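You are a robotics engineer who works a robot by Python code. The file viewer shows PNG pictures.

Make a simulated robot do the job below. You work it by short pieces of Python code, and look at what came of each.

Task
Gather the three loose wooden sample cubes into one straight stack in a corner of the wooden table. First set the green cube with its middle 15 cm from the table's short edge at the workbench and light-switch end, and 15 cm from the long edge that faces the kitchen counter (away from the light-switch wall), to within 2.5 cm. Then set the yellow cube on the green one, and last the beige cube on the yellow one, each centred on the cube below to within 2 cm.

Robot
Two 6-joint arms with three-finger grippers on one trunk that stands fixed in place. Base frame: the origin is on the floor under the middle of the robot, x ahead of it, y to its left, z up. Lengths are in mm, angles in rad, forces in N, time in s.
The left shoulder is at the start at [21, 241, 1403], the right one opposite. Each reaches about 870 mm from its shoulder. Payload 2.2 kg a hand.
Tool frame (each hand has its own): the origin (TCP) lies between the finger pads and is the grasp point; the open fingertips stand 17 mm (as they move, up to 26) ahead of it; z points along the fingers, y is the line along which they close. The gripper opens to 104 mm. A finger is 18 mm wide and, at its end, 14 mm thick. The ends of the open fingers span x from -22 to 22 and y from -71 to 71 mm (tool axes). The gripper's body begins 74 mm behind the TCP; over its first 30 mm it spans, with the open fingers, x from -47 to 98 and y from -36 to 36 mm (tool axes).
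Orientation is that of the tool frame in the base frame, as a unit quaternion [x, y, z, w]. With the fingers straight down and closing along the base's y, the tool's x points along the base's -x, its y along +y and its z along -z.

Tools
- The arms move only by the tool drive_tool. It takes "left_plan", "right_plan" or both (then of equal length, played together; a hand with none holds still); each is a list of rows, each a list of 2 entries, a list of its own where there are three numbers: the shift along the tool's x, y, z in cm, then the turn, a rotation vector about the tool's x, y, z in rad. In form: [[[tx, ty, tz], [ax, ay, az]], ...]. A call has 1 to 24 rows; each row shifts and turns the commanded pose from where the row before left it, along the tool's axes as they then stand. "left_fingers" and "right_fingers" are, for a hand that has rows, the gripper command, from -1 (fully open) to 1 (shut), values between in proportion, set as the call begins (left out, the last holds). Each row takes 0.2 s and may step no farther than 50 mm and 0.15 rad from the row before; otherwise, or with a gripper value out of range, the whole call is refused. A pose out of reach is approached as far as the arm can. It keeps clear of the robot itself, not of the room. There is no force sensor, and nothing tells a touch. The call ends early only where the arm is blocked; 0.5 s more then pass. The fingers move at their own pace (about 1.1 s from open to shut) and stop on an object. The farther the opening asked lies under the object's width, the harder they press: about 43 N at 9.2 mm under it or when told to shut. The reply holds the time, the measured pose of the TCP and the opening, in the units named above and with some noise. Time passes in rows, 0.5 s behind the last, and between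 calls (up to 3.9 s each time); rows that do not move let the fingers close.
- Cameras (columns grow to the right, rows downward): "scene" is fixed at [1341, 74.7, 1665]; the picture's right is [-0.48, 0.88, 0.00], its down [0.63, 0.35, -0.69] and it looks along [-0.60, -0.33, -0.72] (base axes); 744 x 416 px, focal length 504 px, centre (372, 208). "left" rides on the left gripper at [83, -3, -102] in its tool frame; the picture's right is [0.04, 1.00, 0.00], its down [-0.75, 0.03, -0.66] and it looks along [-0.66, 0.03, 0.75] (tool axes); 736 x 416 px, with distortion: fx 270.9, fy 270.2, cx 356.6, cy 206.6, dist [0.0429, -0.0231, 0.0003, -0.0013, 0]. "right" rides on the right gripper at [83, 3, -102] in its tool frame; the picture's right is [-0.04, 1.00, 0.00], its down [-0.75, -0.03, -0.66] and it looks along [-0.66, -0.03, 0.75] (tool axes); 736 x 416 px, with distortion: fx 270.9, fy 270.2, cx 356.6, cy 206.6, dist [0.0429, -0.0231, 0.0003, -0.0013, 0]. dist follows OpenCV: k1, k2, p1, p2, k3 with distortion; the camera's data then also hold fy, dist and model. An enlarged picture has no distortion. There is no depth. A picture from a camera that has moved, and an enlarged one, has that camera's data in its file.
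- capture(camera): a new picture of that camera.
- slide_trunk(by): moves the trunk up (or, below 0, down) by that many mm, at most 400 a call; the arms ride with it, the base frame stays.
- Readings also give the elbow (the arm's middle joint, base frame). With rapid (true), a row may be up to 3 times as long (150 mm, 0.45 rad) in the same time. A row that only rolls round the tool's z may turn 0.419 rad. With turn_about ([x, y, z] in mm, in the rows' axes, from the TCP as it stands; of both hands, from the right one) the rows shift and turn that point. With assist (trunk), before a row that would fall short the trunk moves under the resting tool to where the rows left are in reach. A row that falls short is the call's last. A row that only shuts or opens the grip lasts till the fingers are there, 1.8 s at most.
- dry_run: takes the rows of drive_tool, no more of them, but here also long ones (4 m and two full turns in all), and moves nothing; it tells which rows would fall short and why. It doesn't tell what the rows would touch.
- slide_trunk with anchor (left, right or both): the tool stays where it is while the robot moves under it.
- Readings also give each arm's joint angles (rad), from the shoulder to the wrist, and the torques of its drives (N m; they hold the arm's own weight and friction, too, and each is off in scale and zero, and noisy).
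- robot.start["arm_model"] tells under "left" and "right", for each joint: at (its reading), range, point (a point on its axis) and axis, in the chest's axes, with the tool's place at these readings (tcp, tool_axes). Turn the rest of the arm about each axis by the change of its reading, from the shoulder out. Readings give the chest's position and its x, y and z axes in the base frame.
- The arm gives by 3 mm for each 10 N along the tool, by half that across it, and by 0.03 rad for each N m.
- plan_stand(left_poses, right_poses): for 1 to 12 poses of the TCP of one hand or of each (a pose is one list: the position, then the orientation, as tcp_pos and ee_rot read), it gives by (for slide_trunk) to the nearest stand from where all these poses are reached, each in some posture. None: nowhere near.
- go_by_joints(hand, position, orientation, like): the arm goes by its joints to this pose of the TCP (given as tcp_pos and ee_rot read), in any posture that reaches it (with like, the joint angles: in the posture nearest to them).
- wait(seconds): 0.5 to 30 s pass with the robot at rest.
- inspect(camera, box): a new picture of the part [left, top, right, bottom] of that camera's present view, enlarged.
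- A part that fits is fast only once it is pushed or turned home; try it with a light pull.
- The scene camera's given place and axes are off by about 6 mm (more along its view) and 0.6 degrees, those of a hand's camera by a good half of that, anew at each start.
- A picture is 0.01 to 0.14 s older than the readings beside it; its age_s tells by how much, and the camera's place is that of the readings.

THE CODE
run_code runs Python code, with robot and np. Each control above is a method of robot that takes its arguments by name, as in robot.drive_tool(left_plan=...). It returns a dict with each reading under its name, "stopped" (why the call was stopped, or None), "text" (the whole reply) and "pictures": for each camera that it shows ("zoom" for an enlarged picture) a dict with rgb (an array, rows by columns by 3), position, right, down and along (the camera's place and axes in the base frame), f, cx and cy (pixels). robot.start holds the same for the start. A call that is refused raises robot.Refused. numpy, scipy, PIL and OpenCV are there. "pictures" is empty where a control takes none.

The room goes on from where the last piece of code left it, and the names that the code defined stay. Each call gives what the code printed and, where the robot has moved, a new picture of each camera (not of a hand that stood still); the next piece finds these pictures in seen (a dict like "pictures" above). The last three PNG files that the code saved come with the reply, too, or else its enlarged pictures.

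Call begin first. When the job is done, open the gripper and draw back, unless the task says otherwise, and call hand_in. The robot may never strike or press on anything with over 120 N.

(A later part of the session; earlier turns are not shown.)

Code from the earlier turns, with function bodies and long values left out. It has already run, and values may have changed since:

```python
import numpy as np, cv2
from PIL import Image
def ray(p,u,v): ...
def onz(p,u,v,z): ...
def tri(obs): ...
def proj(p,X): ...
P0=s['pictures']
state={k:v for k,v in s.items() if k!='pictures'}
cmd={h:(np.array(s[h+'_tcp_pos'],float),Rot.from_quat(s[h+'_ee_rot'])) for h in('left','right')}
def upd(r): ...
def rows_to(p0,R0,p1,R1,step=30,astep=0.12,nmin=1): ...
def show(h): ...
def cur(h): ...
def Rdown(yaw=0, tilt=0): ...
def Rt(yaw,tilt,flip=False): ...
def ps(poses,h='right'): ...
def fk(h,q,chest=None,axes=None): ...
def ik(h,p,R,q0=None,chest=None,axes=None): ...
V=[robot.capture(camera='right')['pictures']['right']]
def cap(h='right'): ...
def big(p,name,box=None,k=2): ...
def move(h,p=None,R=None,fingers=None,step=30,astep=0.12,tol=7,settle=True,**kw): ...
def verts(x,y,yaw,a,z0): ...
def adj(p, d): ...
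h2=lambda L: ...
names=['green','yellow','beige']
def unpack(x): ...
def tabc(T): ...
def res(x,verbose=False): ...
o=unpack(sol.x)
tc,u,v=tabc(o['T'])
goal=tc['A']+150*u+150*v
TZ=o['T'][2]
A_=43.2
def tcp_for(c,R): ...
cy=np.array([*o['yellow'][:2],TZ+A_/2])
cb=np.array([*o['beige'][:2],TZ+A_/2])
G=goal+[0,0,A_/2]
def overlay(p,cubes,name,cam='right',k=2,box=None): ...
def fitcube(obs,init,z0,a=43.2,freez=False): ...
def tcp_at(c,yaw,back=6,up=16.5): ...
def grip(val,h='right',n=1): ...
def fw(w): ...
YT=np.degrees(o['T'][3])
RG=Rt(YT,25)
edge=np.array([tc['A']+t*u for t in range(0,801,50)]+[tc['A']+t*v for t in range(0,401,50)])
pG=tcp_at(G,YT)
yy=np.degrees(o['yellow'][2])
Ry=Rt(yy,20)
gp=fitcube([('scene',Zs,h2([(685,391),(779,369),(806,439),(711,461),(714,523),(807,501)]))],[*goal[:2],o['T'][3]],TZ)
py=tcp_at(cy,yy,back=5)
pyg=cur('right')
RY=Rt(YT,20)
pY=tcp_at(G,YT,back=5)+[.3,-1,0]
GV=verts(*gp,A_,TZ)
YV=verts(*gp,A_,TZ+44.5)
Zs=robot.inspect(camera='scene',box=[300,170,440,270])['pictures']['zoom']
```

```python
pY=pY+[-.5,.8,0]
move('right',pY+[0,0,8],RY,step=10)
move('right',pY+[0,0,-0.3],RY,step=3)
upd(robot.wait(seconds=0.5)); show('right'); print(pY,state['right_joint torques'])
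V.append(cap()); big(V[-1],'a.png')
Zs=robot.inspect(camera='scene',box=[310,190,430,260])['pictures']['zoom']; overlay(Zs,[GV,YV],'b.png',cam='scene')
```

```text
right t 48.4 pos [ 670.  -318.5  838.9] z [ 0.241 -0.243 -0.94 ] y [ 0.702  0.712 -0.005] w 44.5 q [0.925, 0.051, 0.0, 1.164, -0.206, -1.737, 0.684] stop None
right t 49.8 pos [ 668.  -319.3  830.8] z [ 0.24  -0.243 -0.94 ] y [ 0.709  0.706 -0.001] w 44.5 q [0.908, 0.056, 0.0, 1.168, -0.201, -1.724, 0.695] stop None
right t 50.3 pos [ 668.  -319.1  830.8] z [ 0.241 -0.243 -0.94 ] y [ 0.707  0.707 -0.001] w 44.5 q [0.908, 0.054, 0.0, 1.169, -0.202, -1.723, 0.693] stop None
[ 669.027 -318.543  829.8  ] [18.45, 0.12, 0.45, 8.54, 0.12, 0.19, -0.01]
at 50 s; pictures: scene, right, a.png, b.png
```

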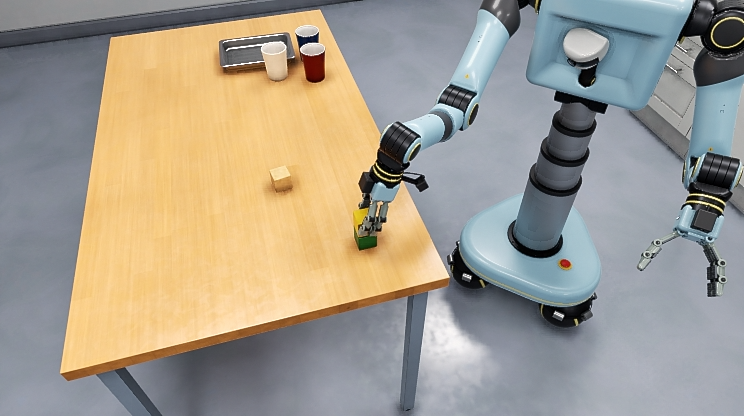

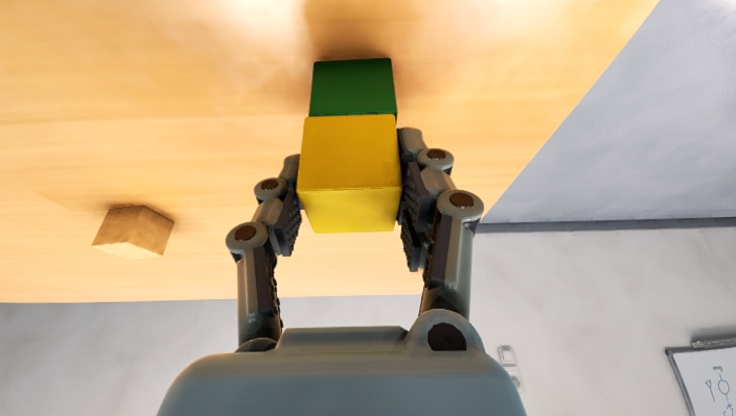

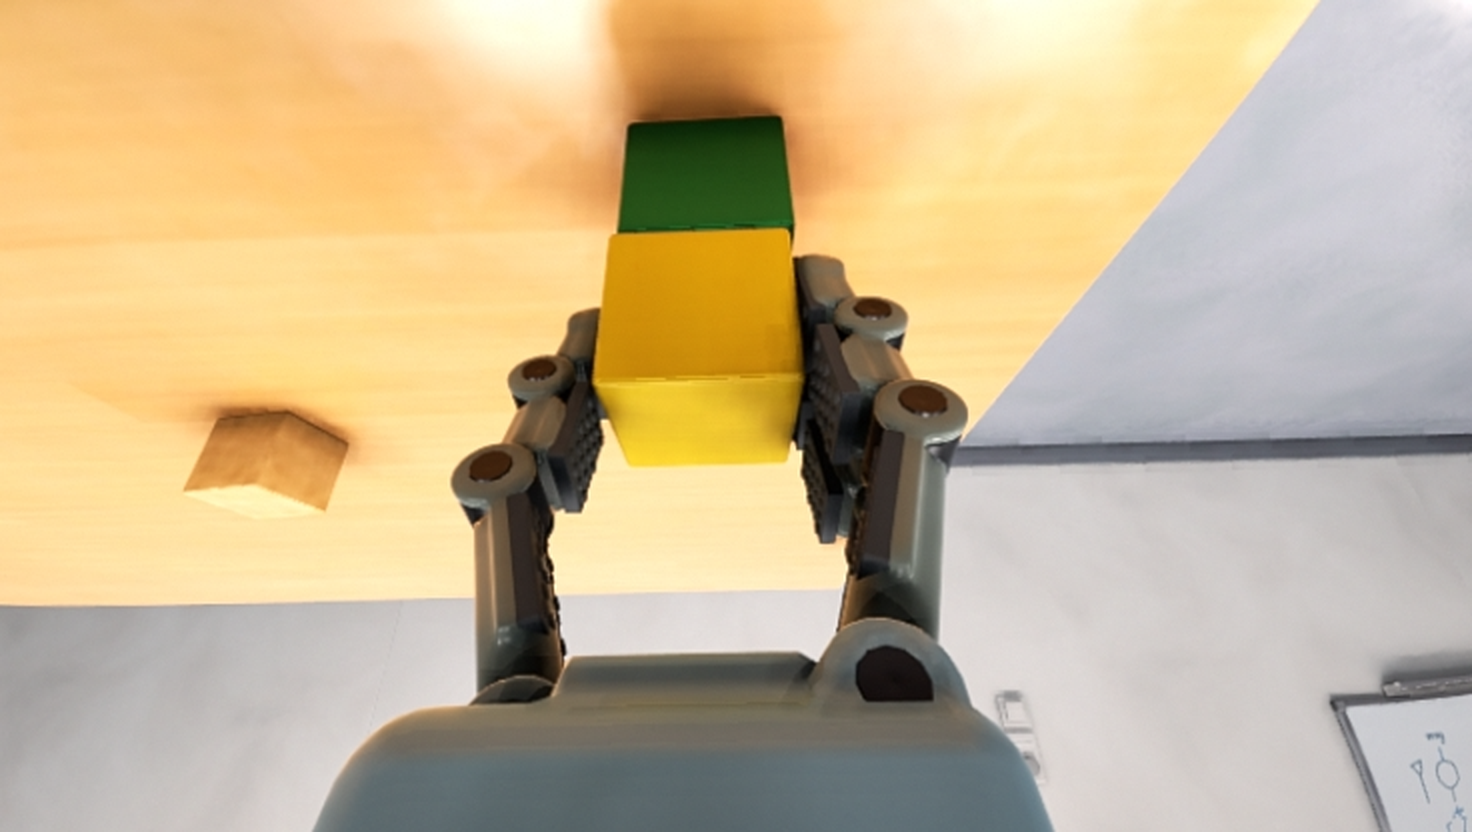

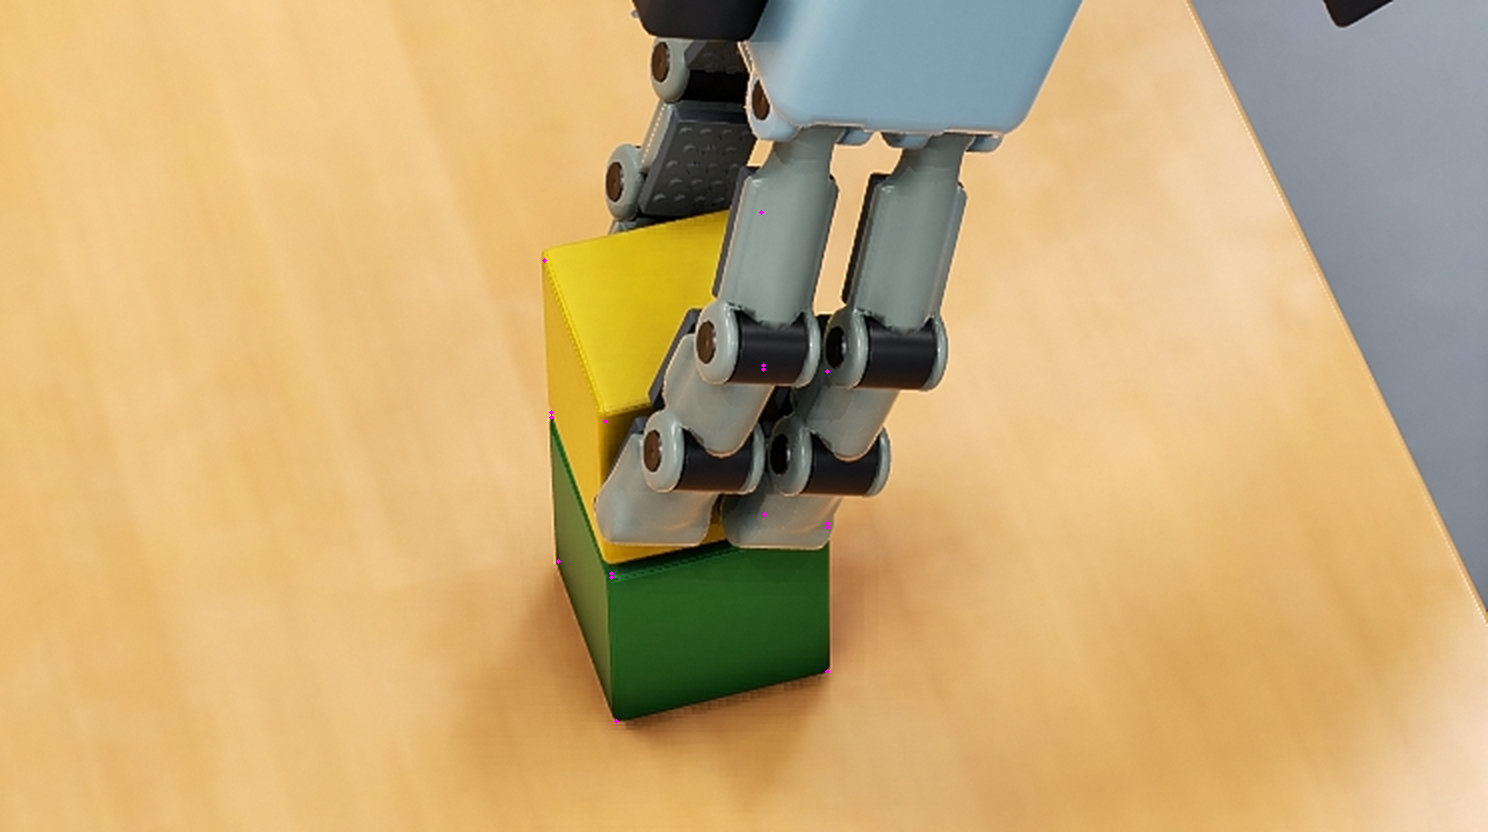

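```python
move('right',cur('right')[0]+RY.apply([0,1.3,0])+[0,0,-1.6],RY,step=1.2)
pYr=cur('right')[0]; print(state['right_joint torques'])
grip(fw(52)); grip(fw(76))
move('right',pY+[0,0,80],RY,step=14)
yb=np.degrees(o['beige'][2])-90; Rb=Rt(yb,20); pb=tcp_at(cb,yb,back=5)
move('right',pb+[0,0,120],Rb,step=25)
move('right',pb+[0,0,70],Rb,step=20)
upd(robot.wait(seconds=0.5))
V.append(cap()); overlay(V[-1],[verts(*o['beige'],TZ)],'a.png')
Zs=robot.inspect(camera='scene',box=[250,150,430,270])['pictures']['zoom']; overlay(Zs,[GV,YV,verts(*o['beige'],TZ)],'b.png',cam='scene')
```

```text
right t 51.0 pos [ 668.1 -319.3  830.8] z [ 0.239 -0.237 -0.942] y [ 0.702  0.712 -0.   ] w 44.5 q [0.909, 0.058, 0.0, 1.166, -0.194, -1.723, 0.688] stop None
[17.73, 0.15, 0.51, 8.32, -0.05, 0.49, -0.07]
right t 51.7 pos [ 669.2 -319.5  827.8] z [ 0.239 -0.237 -0.942] y [ 0.702  0.712 -0.   ] w 51.9 q [0.911, 0.056, 0.0, 1.157, -0.195, -1.716, 0.689] stop None
right t 52.4 pos [ 668.1 -321.   827.5] z [ 0.239 -0.239 -0.941] y [ 0.703  0.711 -0.002] w 76.0 q [0.909, 0.058, 0.0, 1.159, -0.194, -1.716, 0.688] stop None
right t 54.0 pos [ 671.7 -316.5  911.3] z [ 0.239 -0.239 -0.941] y [ 0.703  0.711 -0.002] w 75.5 q [1.026, 0.051, 0.0, 1.213, -0.211, -1.883, 0.649] stop None
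right t 57.3 pos [ 604.9 -613.3  905.3] z [ 0.284 -0.197 -0.938] y [0.585 0.811 0.006] w 76.0 q [0.965, 0.677, 0.0, 1.059, 0.368, -1.667, 0.257] stop None
right t 58.4 pos [ 605.7 -609.7  853.3] z [ 0.28  -0.202 -0.939] y [0.594 0.805 0.004] w 75.6 q [0.89, 0.656, 0.0, 1.03, 0.368, -1.569, 0.281] stop None
at 59 s; pictures: scene, right, a.png, b.png
```

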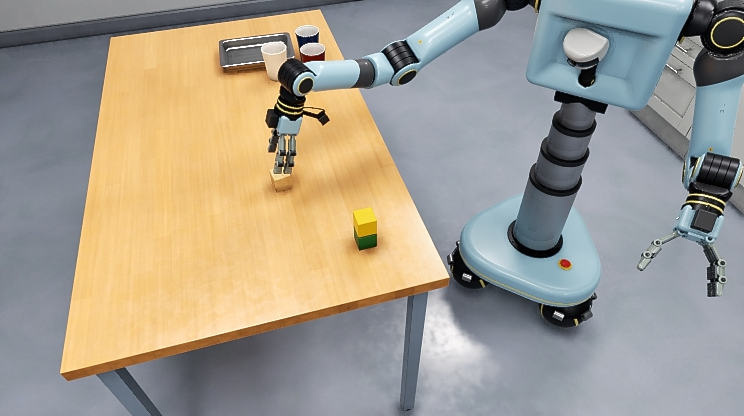

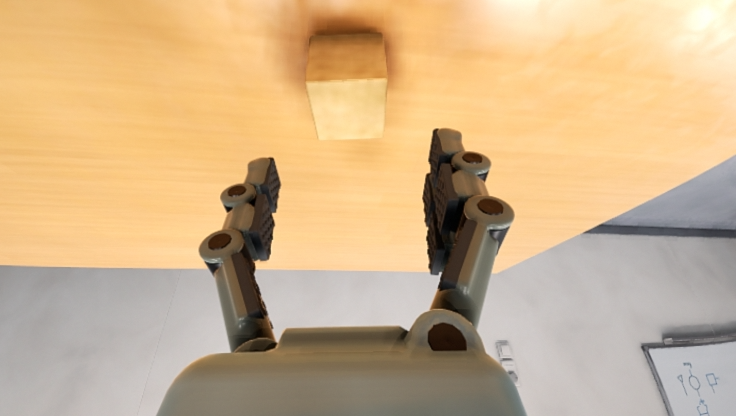

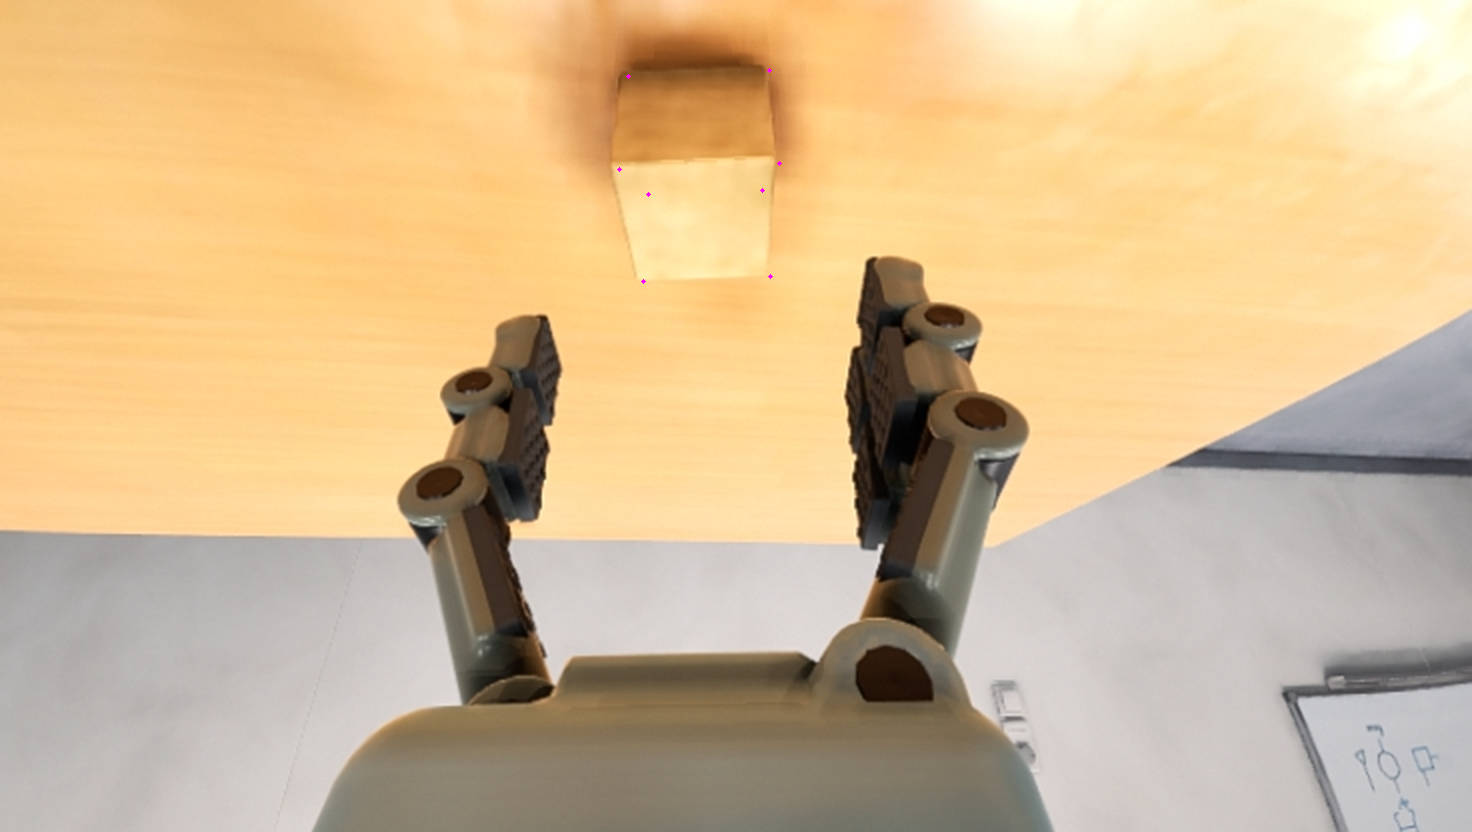

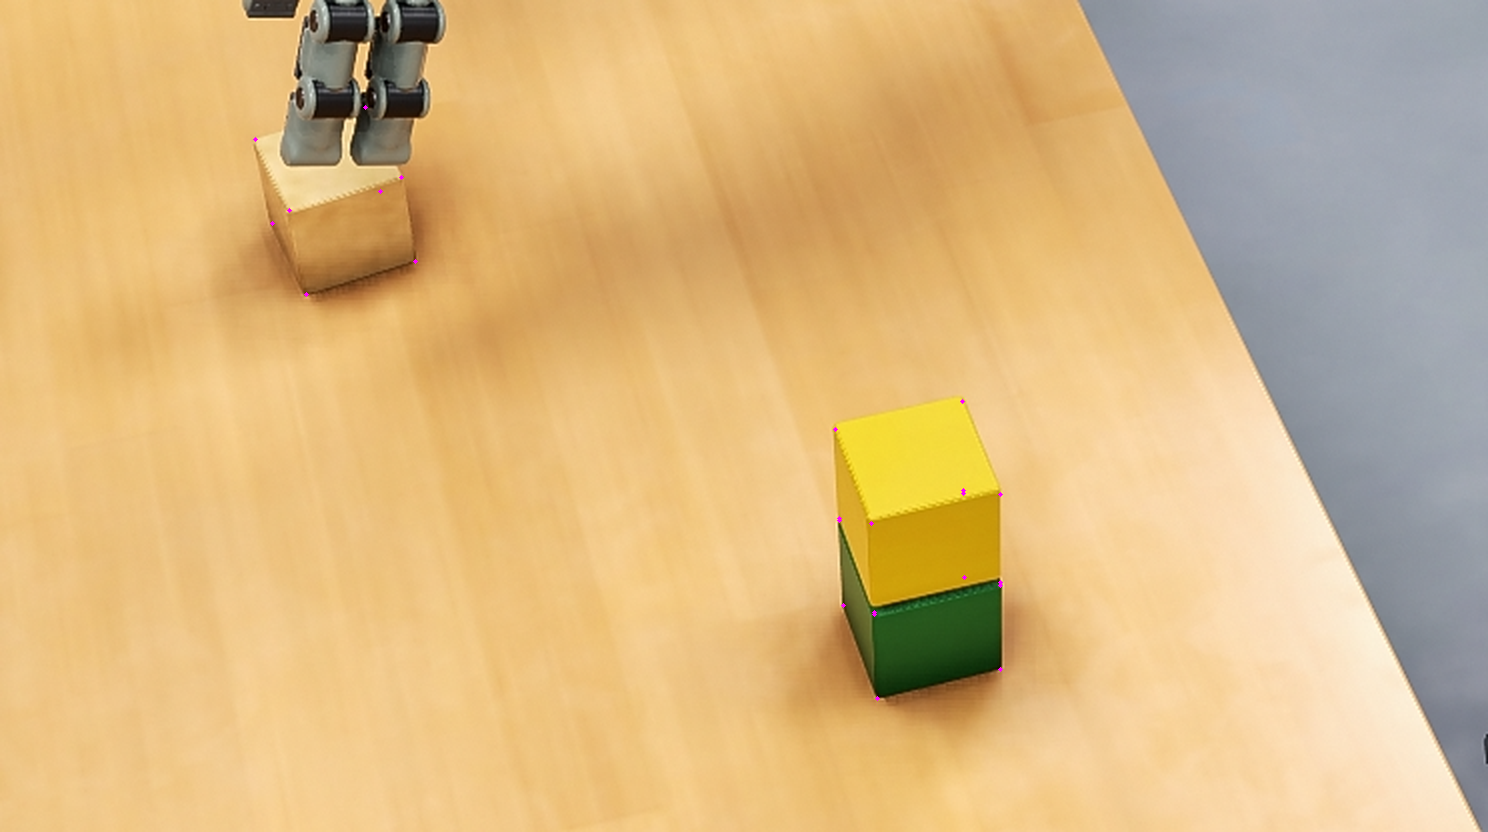

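```python
move('right',pb+[0,0,12],Rb,step=15)
move('right',pb,Rb,step=6)
upd(robot.wait(seconds=0.5)); show('right')
V.append(cap()); overlay(V[-1],[verts(*o['beige'],TZ)],'a.png'); print(pb)
```

```text
right t 60.0 pos [ 604.6 -612.2  798.7] z [ 0.272 -0.202 -0.941] y [ 0.586  0.81  -0.004] w 75.9 q [0.845, 0.63, 0.0, 0.942, 0.36, -1.442, 0.26] stop None
right t 61.1 pos [ 605.6 -611.9  787. ] z [ 0.276 -0.203 -0.94 ] y [ 0.586  0.81  -0.003] w 75.9 q [0.843, 0.62, 0.0, 0.908, 0.353, -1.407, 0.255] stop None
right t 61.6 pos [ 605.6 -611.8  787.2] z [ 0.276 -0.203 -0.94 ] y [ 0.586  0.81  -0.003] w 75.8 q [0.843, 0.62, 0.0, 0.908, 0.353, -1.407, 0.255] stop None
[ 605.483 -611.463  785.868]
at 62 s; pictures: scene, right, a.png
```

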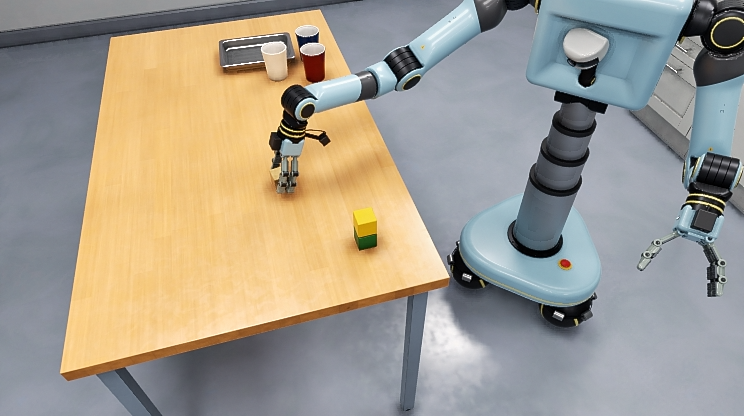

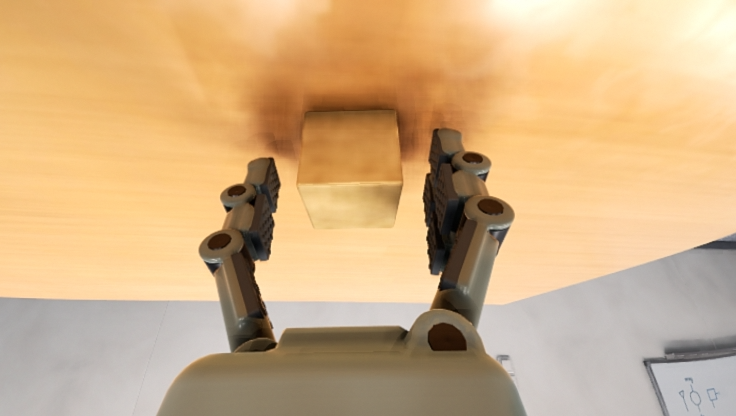

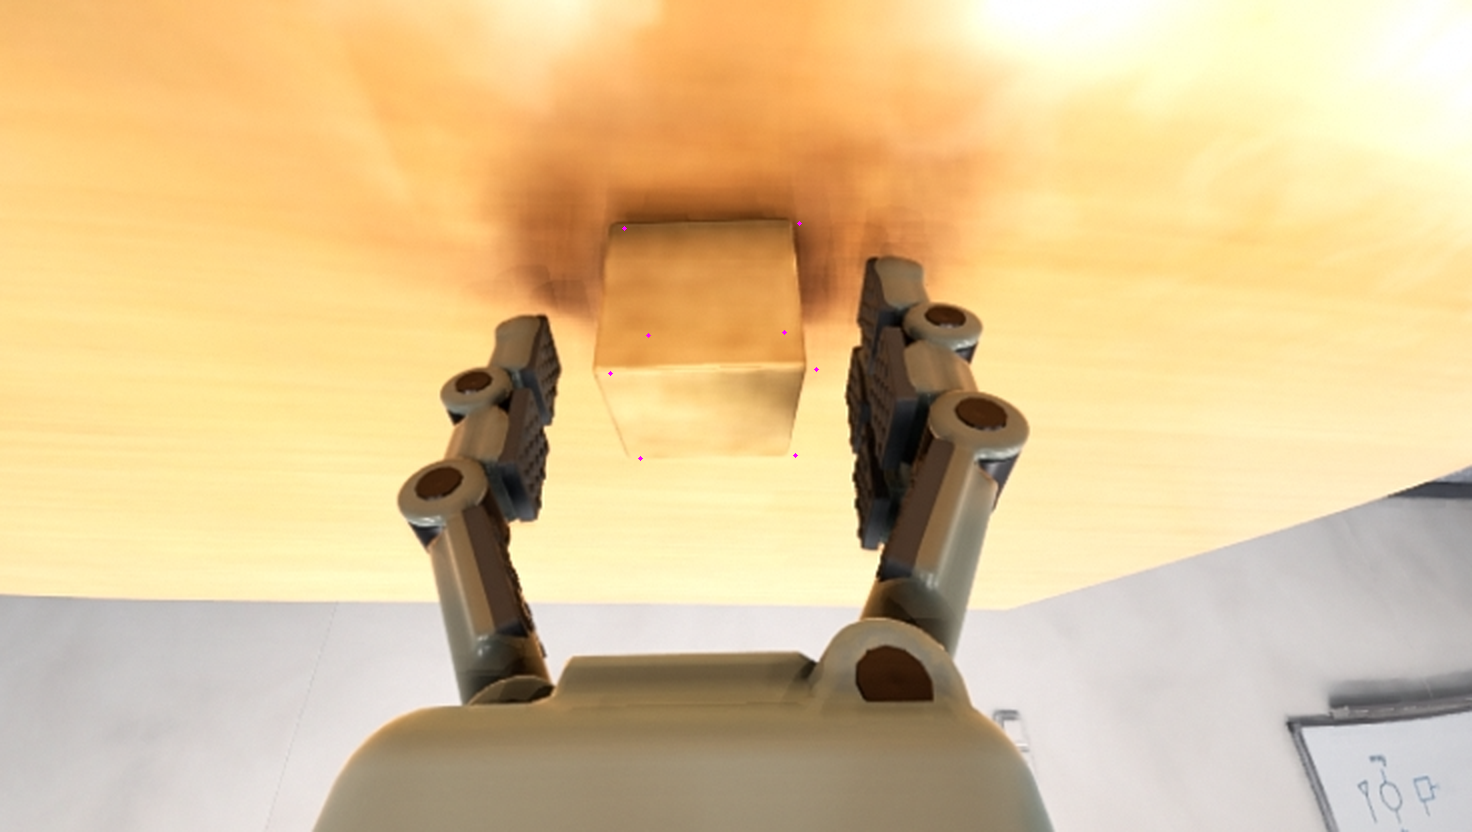

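```python
grip(fw(50)); grip(fw(35),n=3)
pbg=cur('right'); Vb=cap()
assert 41<state['right_width']<46.5
move('right',pb+[0,0,130],Rb,step=16)
assert 41<state['right_width']<46.5
pB=pY+[0.7*1.2,-0.7*1.2,0]; pB[2]=pbg[0][2]+88.5
move('right',pB+[0,0,35],RY,step=20,astep=.08)
upd(robot.wait(seconds=0.5)); show('right')
BV=verts(*gp,A_,TZ+89)
V.append(cap()); overlay(V[-1],[GV,YV],'a.png')
Zs=robot.inspect(camera='scene',box=[300,160,440,260])['pictures']['zoom']; overlay(Zs,[GV,YV,verts(*gp,A_,TZ+89+35)],'b.png',cam='scene')
```

```text
right t 62.2 pos [ 605.8 -612.   787.5] z [ 0.282 -0.201 -0.938] y [0.587 0.809 0.003] w 49.8 q [0.84, 0.623, 0.0, 0.913, 0.363, -1.403, 0.257] stop None
right t 63.4 pos [ 605.3 -612.1  787.3] z [ 0.281 -0.199 -0.939] y [0.587 0.81  0.004] w 44.9 q [0.838, 0.625, 0.0, 0.915, 0.365, -1.403, 0.257] stop None
right t 65.8 pos [ 606.4 -609.1  914. ] z [ 0.272 -0.208 -0.94 ] y [ 0.595  0.804 -0.006] w 44.9 q [0.99, 0.665, 0.0, 1.061, 0.339, -1.695, 0.262] stop None
right t 69.1 pos [ 670.1 -317.8  910.2] z [ 0.247 -0.241 -0.939] y [ 0.698  0.716 -0.   ] w 44.9 q [1.018, 0.058, 0.0, 1.225, -0.208, -1.88, 0.641] stop None
right t 69.6 pos [ 670.7 -320.6  909.4] z [ 0.247 -0.241 -0.939] y [ 0.698  0.716 -0.   ] w 44.9 q [1.018, 0.059, 0.0, 1.225, -0.206, -1.88, 0.641] stop None
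at 70 s; pictures: scene, right, a.png, b.png
```

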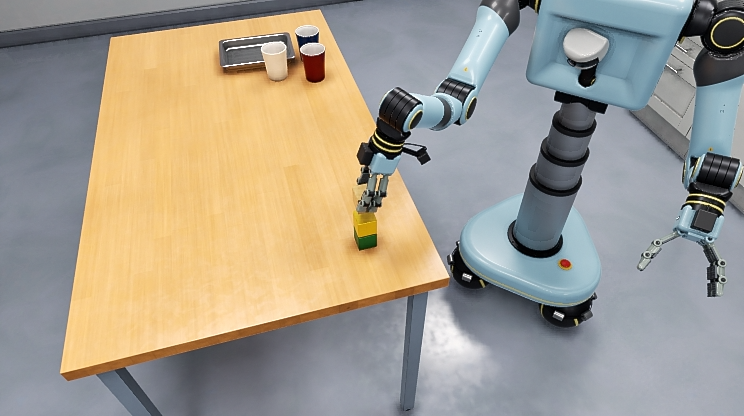

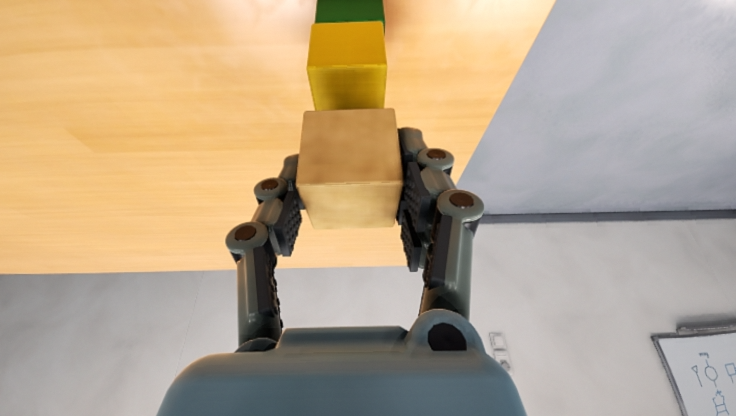

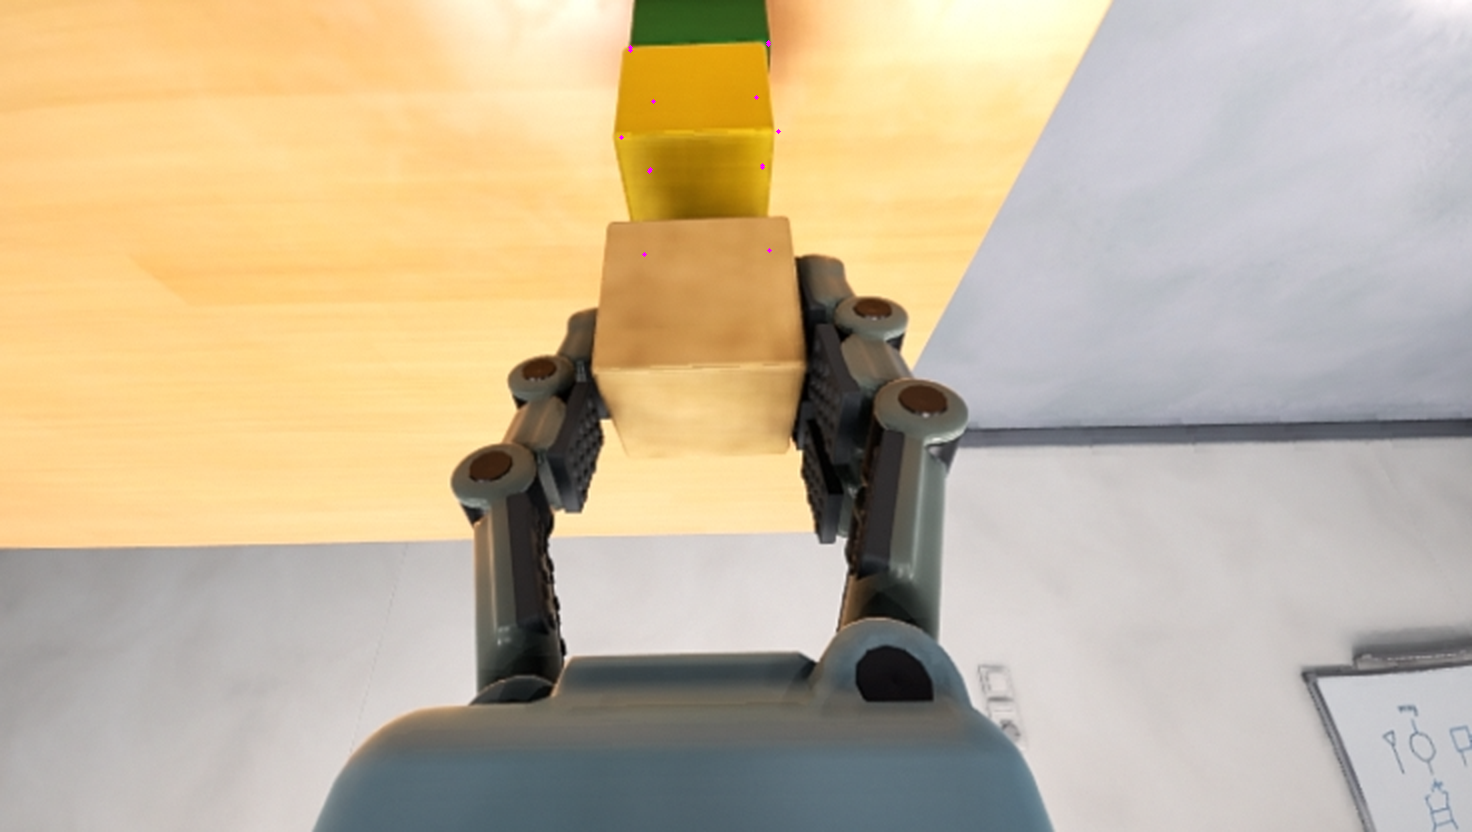

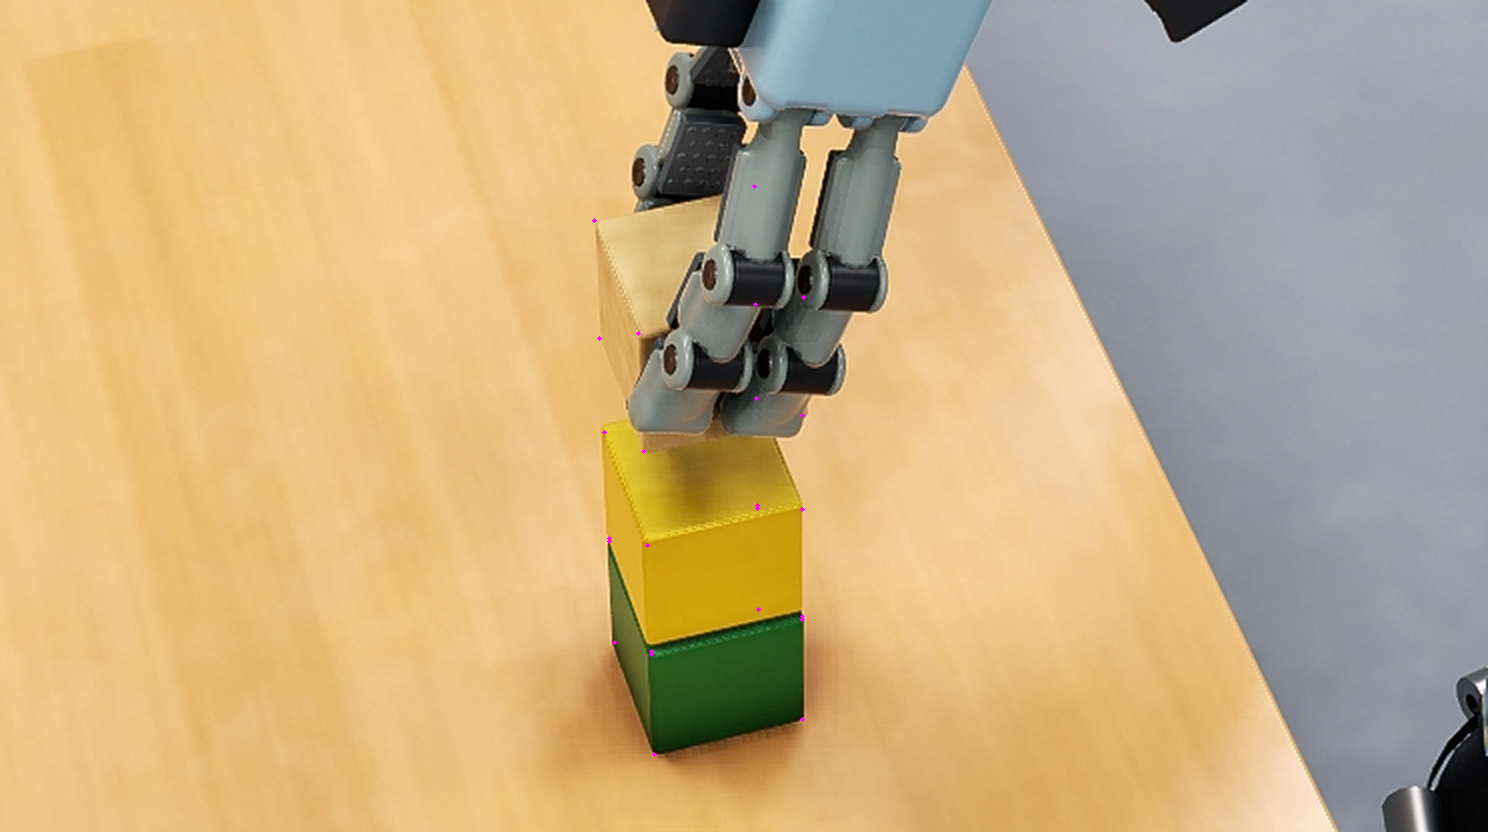

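```python
pB=pB+[-.4,-.4,0]
move('right',pB+[0,0,8],RY,step=10)
upd(robot.wait(seconds=0.5))
move('right',pB+[0,0,-0.5],RY,step=3)
upd(robot.wait(seconds=0.5)); show('right'); print(pB,state['right_joint torques'])
V.append(cap()); big(V[-1],'a.png')
Zs=robot.inspect(camera='scene',box=[310,180,430,255])['pictures']['zoom']; overlay(Zs,[GV,YV,BV],'b.png',cam='scene')
```

```text
right t 70.6 pos [ 668.9 -318.3  885.5] z [ 0.244 -0.241 -0.939] y [0.703 0.712 0.   ] w 44.9 q [0.977, 0.054, 0.0, 1.223, -0.208, -1.841, 0.66] stop None
right t 72.3 pos [ 669.7 -320.   878.2] z [ 0.242 -0.24  -0.94 ] y [ 0.703  0.711 -0.001] w 44.9 q [0.969, 0.058, 0.0, 1.21, -0.202, -1.819, 0.663] stop None
right t 72.8 pos [ 669.6 -320.2  878.3] z [ 0.242 -0.24  -0.94 ] y [ 0.703  0.711 -0.001] w 44.9 q [0.969, 0.058, 0.0, 1.21, -0.202, -1.82, 0.663] stop None
[ 669.467 -319.783  875.8  ] [21.18, 0.78, 0.49, 9.66, -0.28, 0.47, -0.02]
at 73 s; pictures: scene, right, a.png, b.png
```

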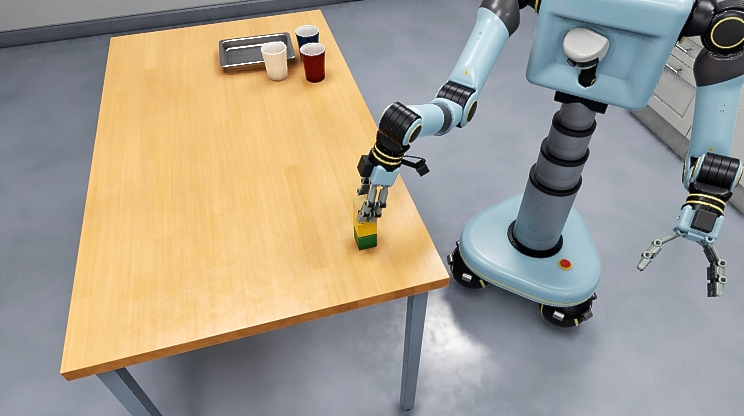

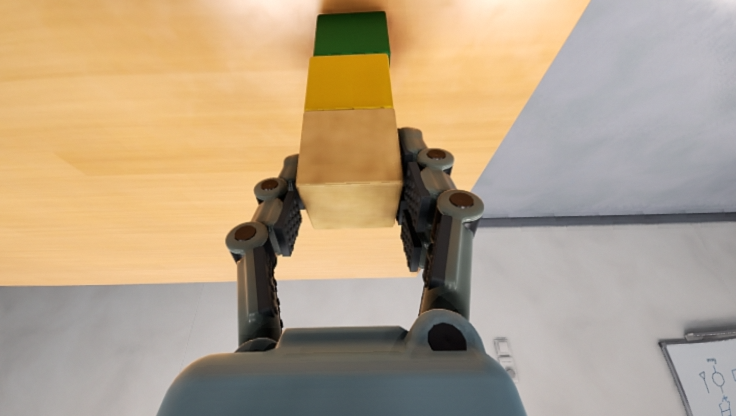

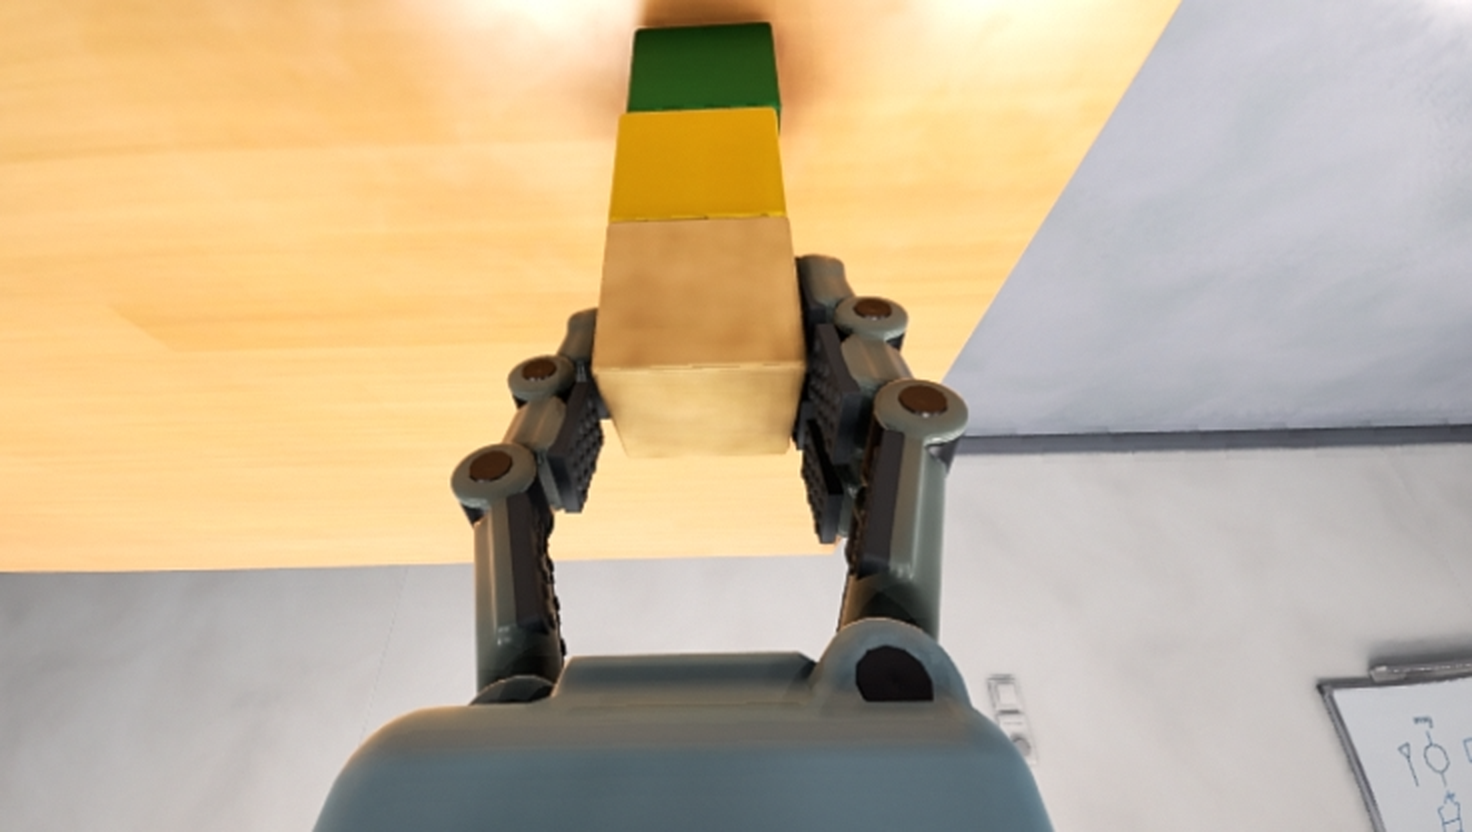

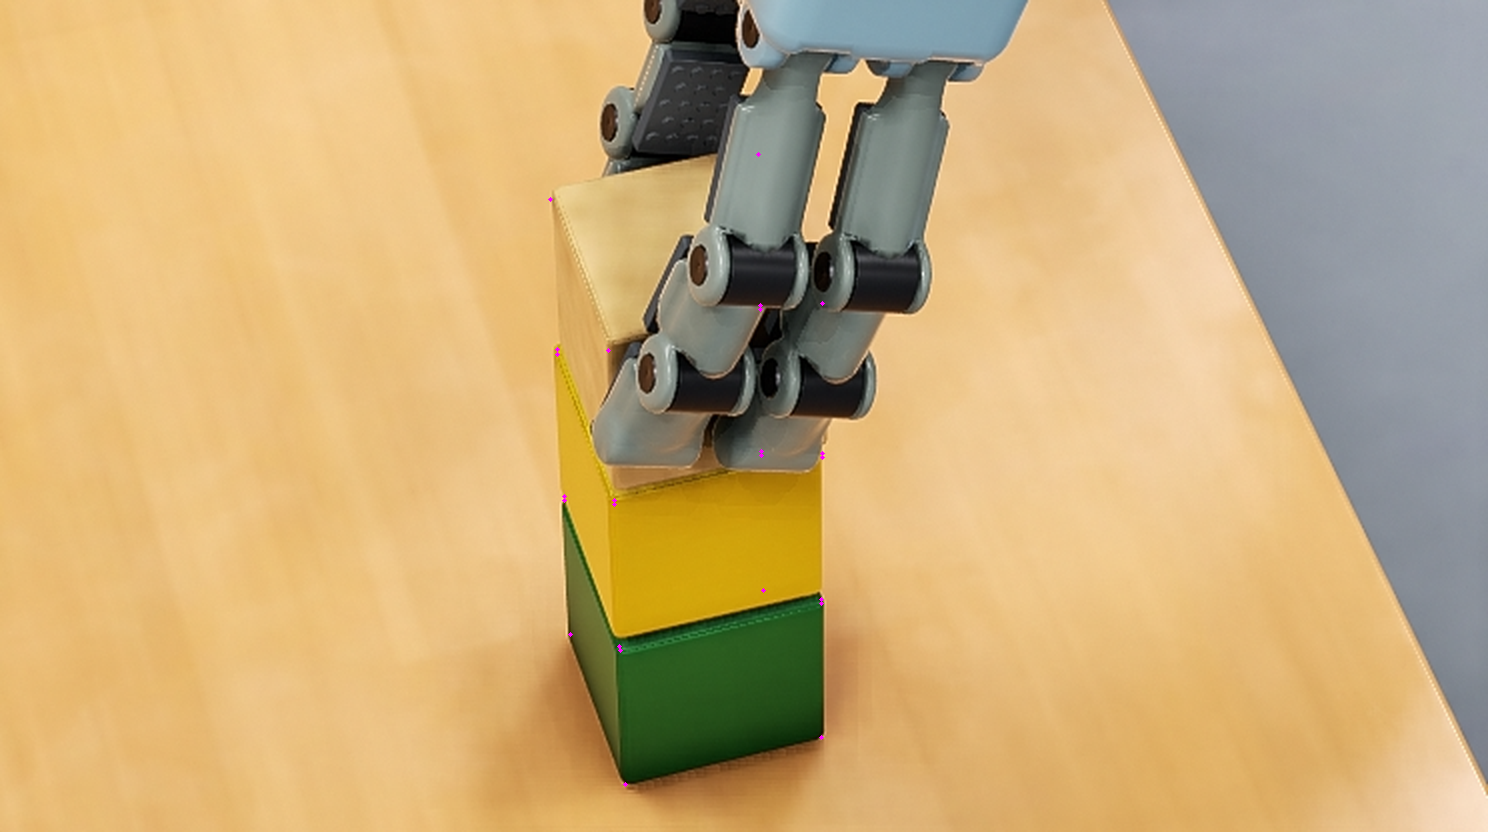

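```python
move('right',cur('right')[0]+[0,0,-2.5],RY,step=1.3)
upd(robot.wait(seconds=0.5)); show('right'); print(state['right_joint torques'])
grip(fw(52)); grip(fw(85))
p=cur('right')[0]
move('right',p+[0,0,45],RY,step=10)
move('right',p+[-15,15,100],Rt(YT,27),step=15)
upd(robot.wait(seconds=0.5))
Zs=robot.inspect(camera='scene',box=[300,160,440,260])['pictures']['zoom']; overlay(Zs,[GV,YV,BV],'b.png',cam='scene')
```

```text
right t 73.4 pos [ 669.5 -319.7  878.1] z [ 0.245 -0.243 -0.939] y [ 0.703  0.711 -0.001] w 44.9 q [0.967, 0.056, 0.0, 1.211, -0.206, -1.817, 0.665] stop None
right t 73.9 pos [ 669.5 -319.5  878.1] z [ 0.245 -0.243 -0.939] y [ 0.703  0.711 -0.001] w 44.9 q [0.967, 0.056, 0.0, 1.211, -0.206, -1.817, 0.665] stop None
[19.25, -0.18, 0.45, 8.33, 0.07, 0.23, -0.02]
right t 74.8 pos [ 668.6 -319.5  875.8] z [ 0.249 -0.241 -0.938] y [ 0.695  0.719 -0.   ] w 51.9 q [0.96, 0.058, 0.0, 1.215, -0.202, -1.813, 0.658] stop None
right t 75.6 pos [ 668.1 -319.7  876. ] z [ 0.249 -0.241 -0.938] y [ 0.695  0.719 -0.   ] w 85.1 q [0.96, 0.058, 0.0, 1.218, -0.202, -1.815, 0.656] stop None
right t 77.1 pos [ 667.8 -321.1  919.1] z [ 0.237 -0.24  -0.941] y [ 0.71   0.704 -0.   ] w 85.1 q [1.035, 0.061, 0.0, 1.227, -0.204, -1.906, 0.651] stop None
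right t 78.6 pos [ 652.  -303.9  977.8] z [ 0.328 -0.318 -0.889] y [0.699 0.715 0.002] w 85.1 q [1.023, -0.01, 0.0, 1.428, -0.361, -1.984, 0.571] stop None
at 79 s; pictures: scene, right, b.png
```

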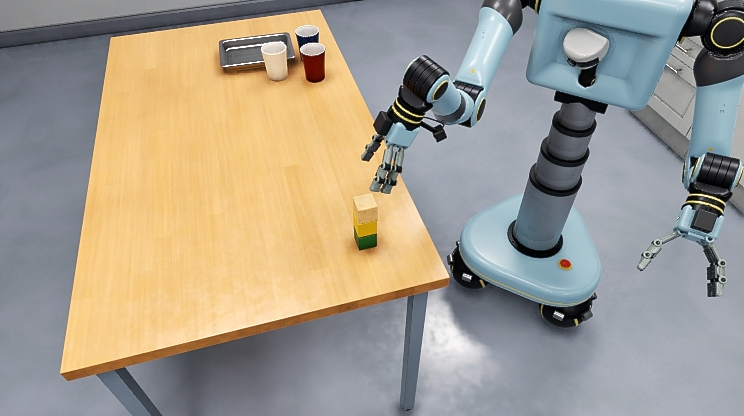

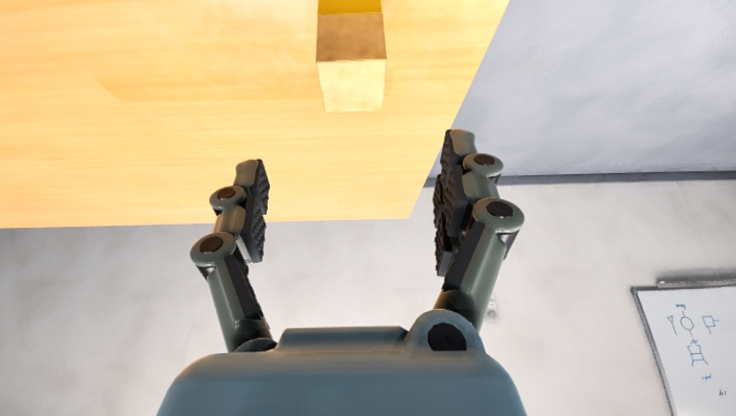

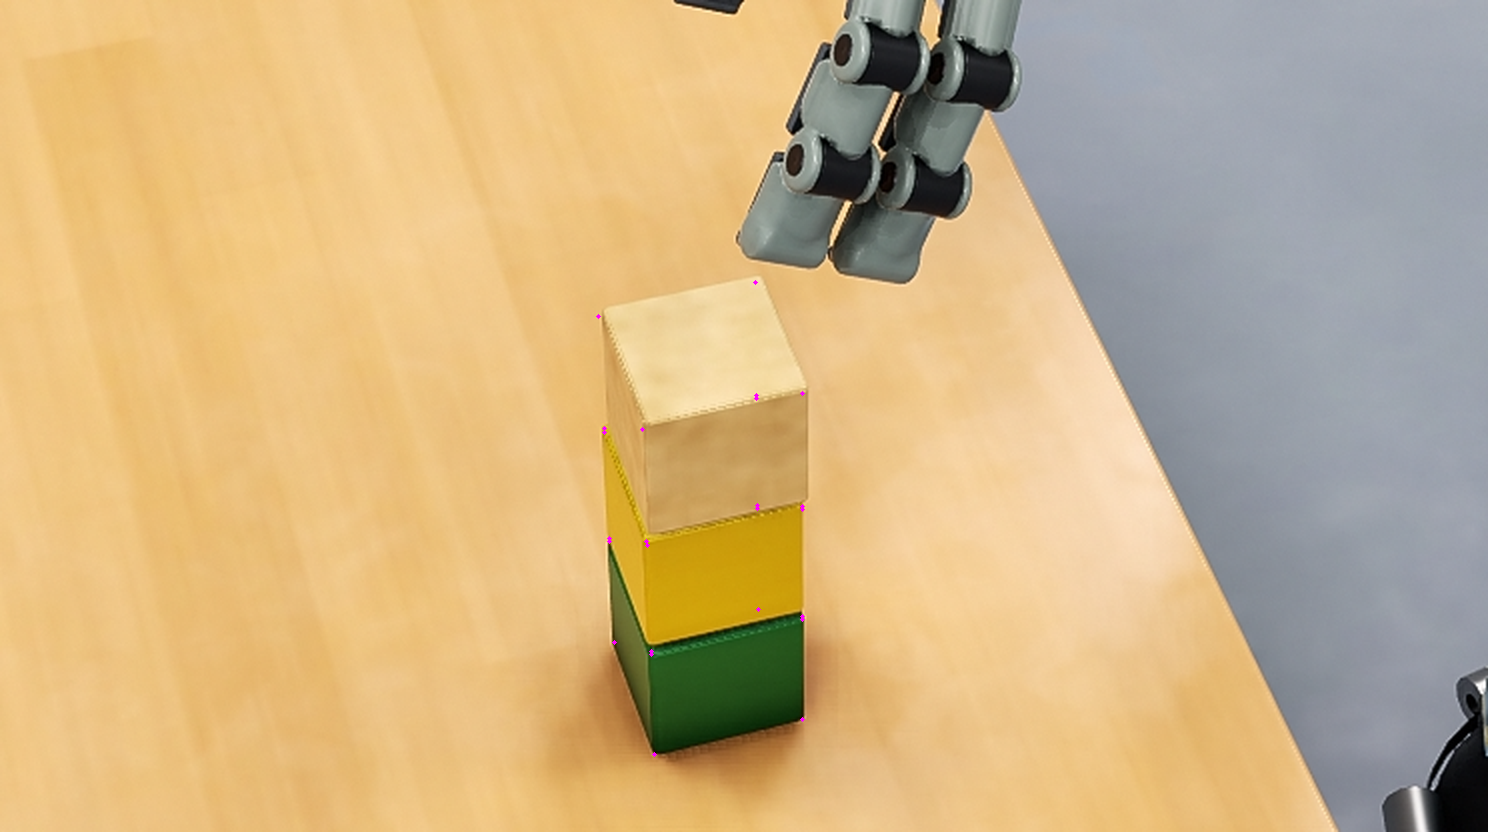

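```python
r=upd(robot.slide_trunk(by=200))
for h in cmd: cmd[h]=cur(h)
show('right')
move('right',[470,-380,1060],Rt(-10,35),fingers=-1,step=25)
upd(robot.wait(seconds=5))
Sf=robot.capture(camera='scene')['pictures']['scene']
Zf=robot.inspect(camera='scene',box=[300,180,470,310])['pictures']['zoom']; overlay(Zf,[edge,GV],'b.png',cam='scene')
Image.fromarray(np.vstack([P0['scene']['rgb'][0:100,200:350],Sf['rgb'][0:100,200:350]])).resize((600,800),Image.LANCZOS).save('c.png')
V.append(cap()); overlay(V[-1],[GV,YV,BV,tc['A'][None]],'a.png')
```

```text
right t 82.1 pos [ 654.6 -304.5 1175.7] z [ 0.324 -0.317 -0.891] y [0.701 0.714 0.001] w 85.1 q [1.002, -0.009, 0.0, 1.309, -0.354, -1.927, 0.593] stop None
right t 84.7 pos [ 471.4 -382.3 1060. ] z [ 0.569 -0.103 -0.816] y [ 0.173  0.985 -0.004] w 104.0 q [0.14, 0.679, 0.0, 2.166, 0.496, -1.609, 0.497] stop None
at 90 s; pictures: scene, right, left, b.png, c.png, a.png
```

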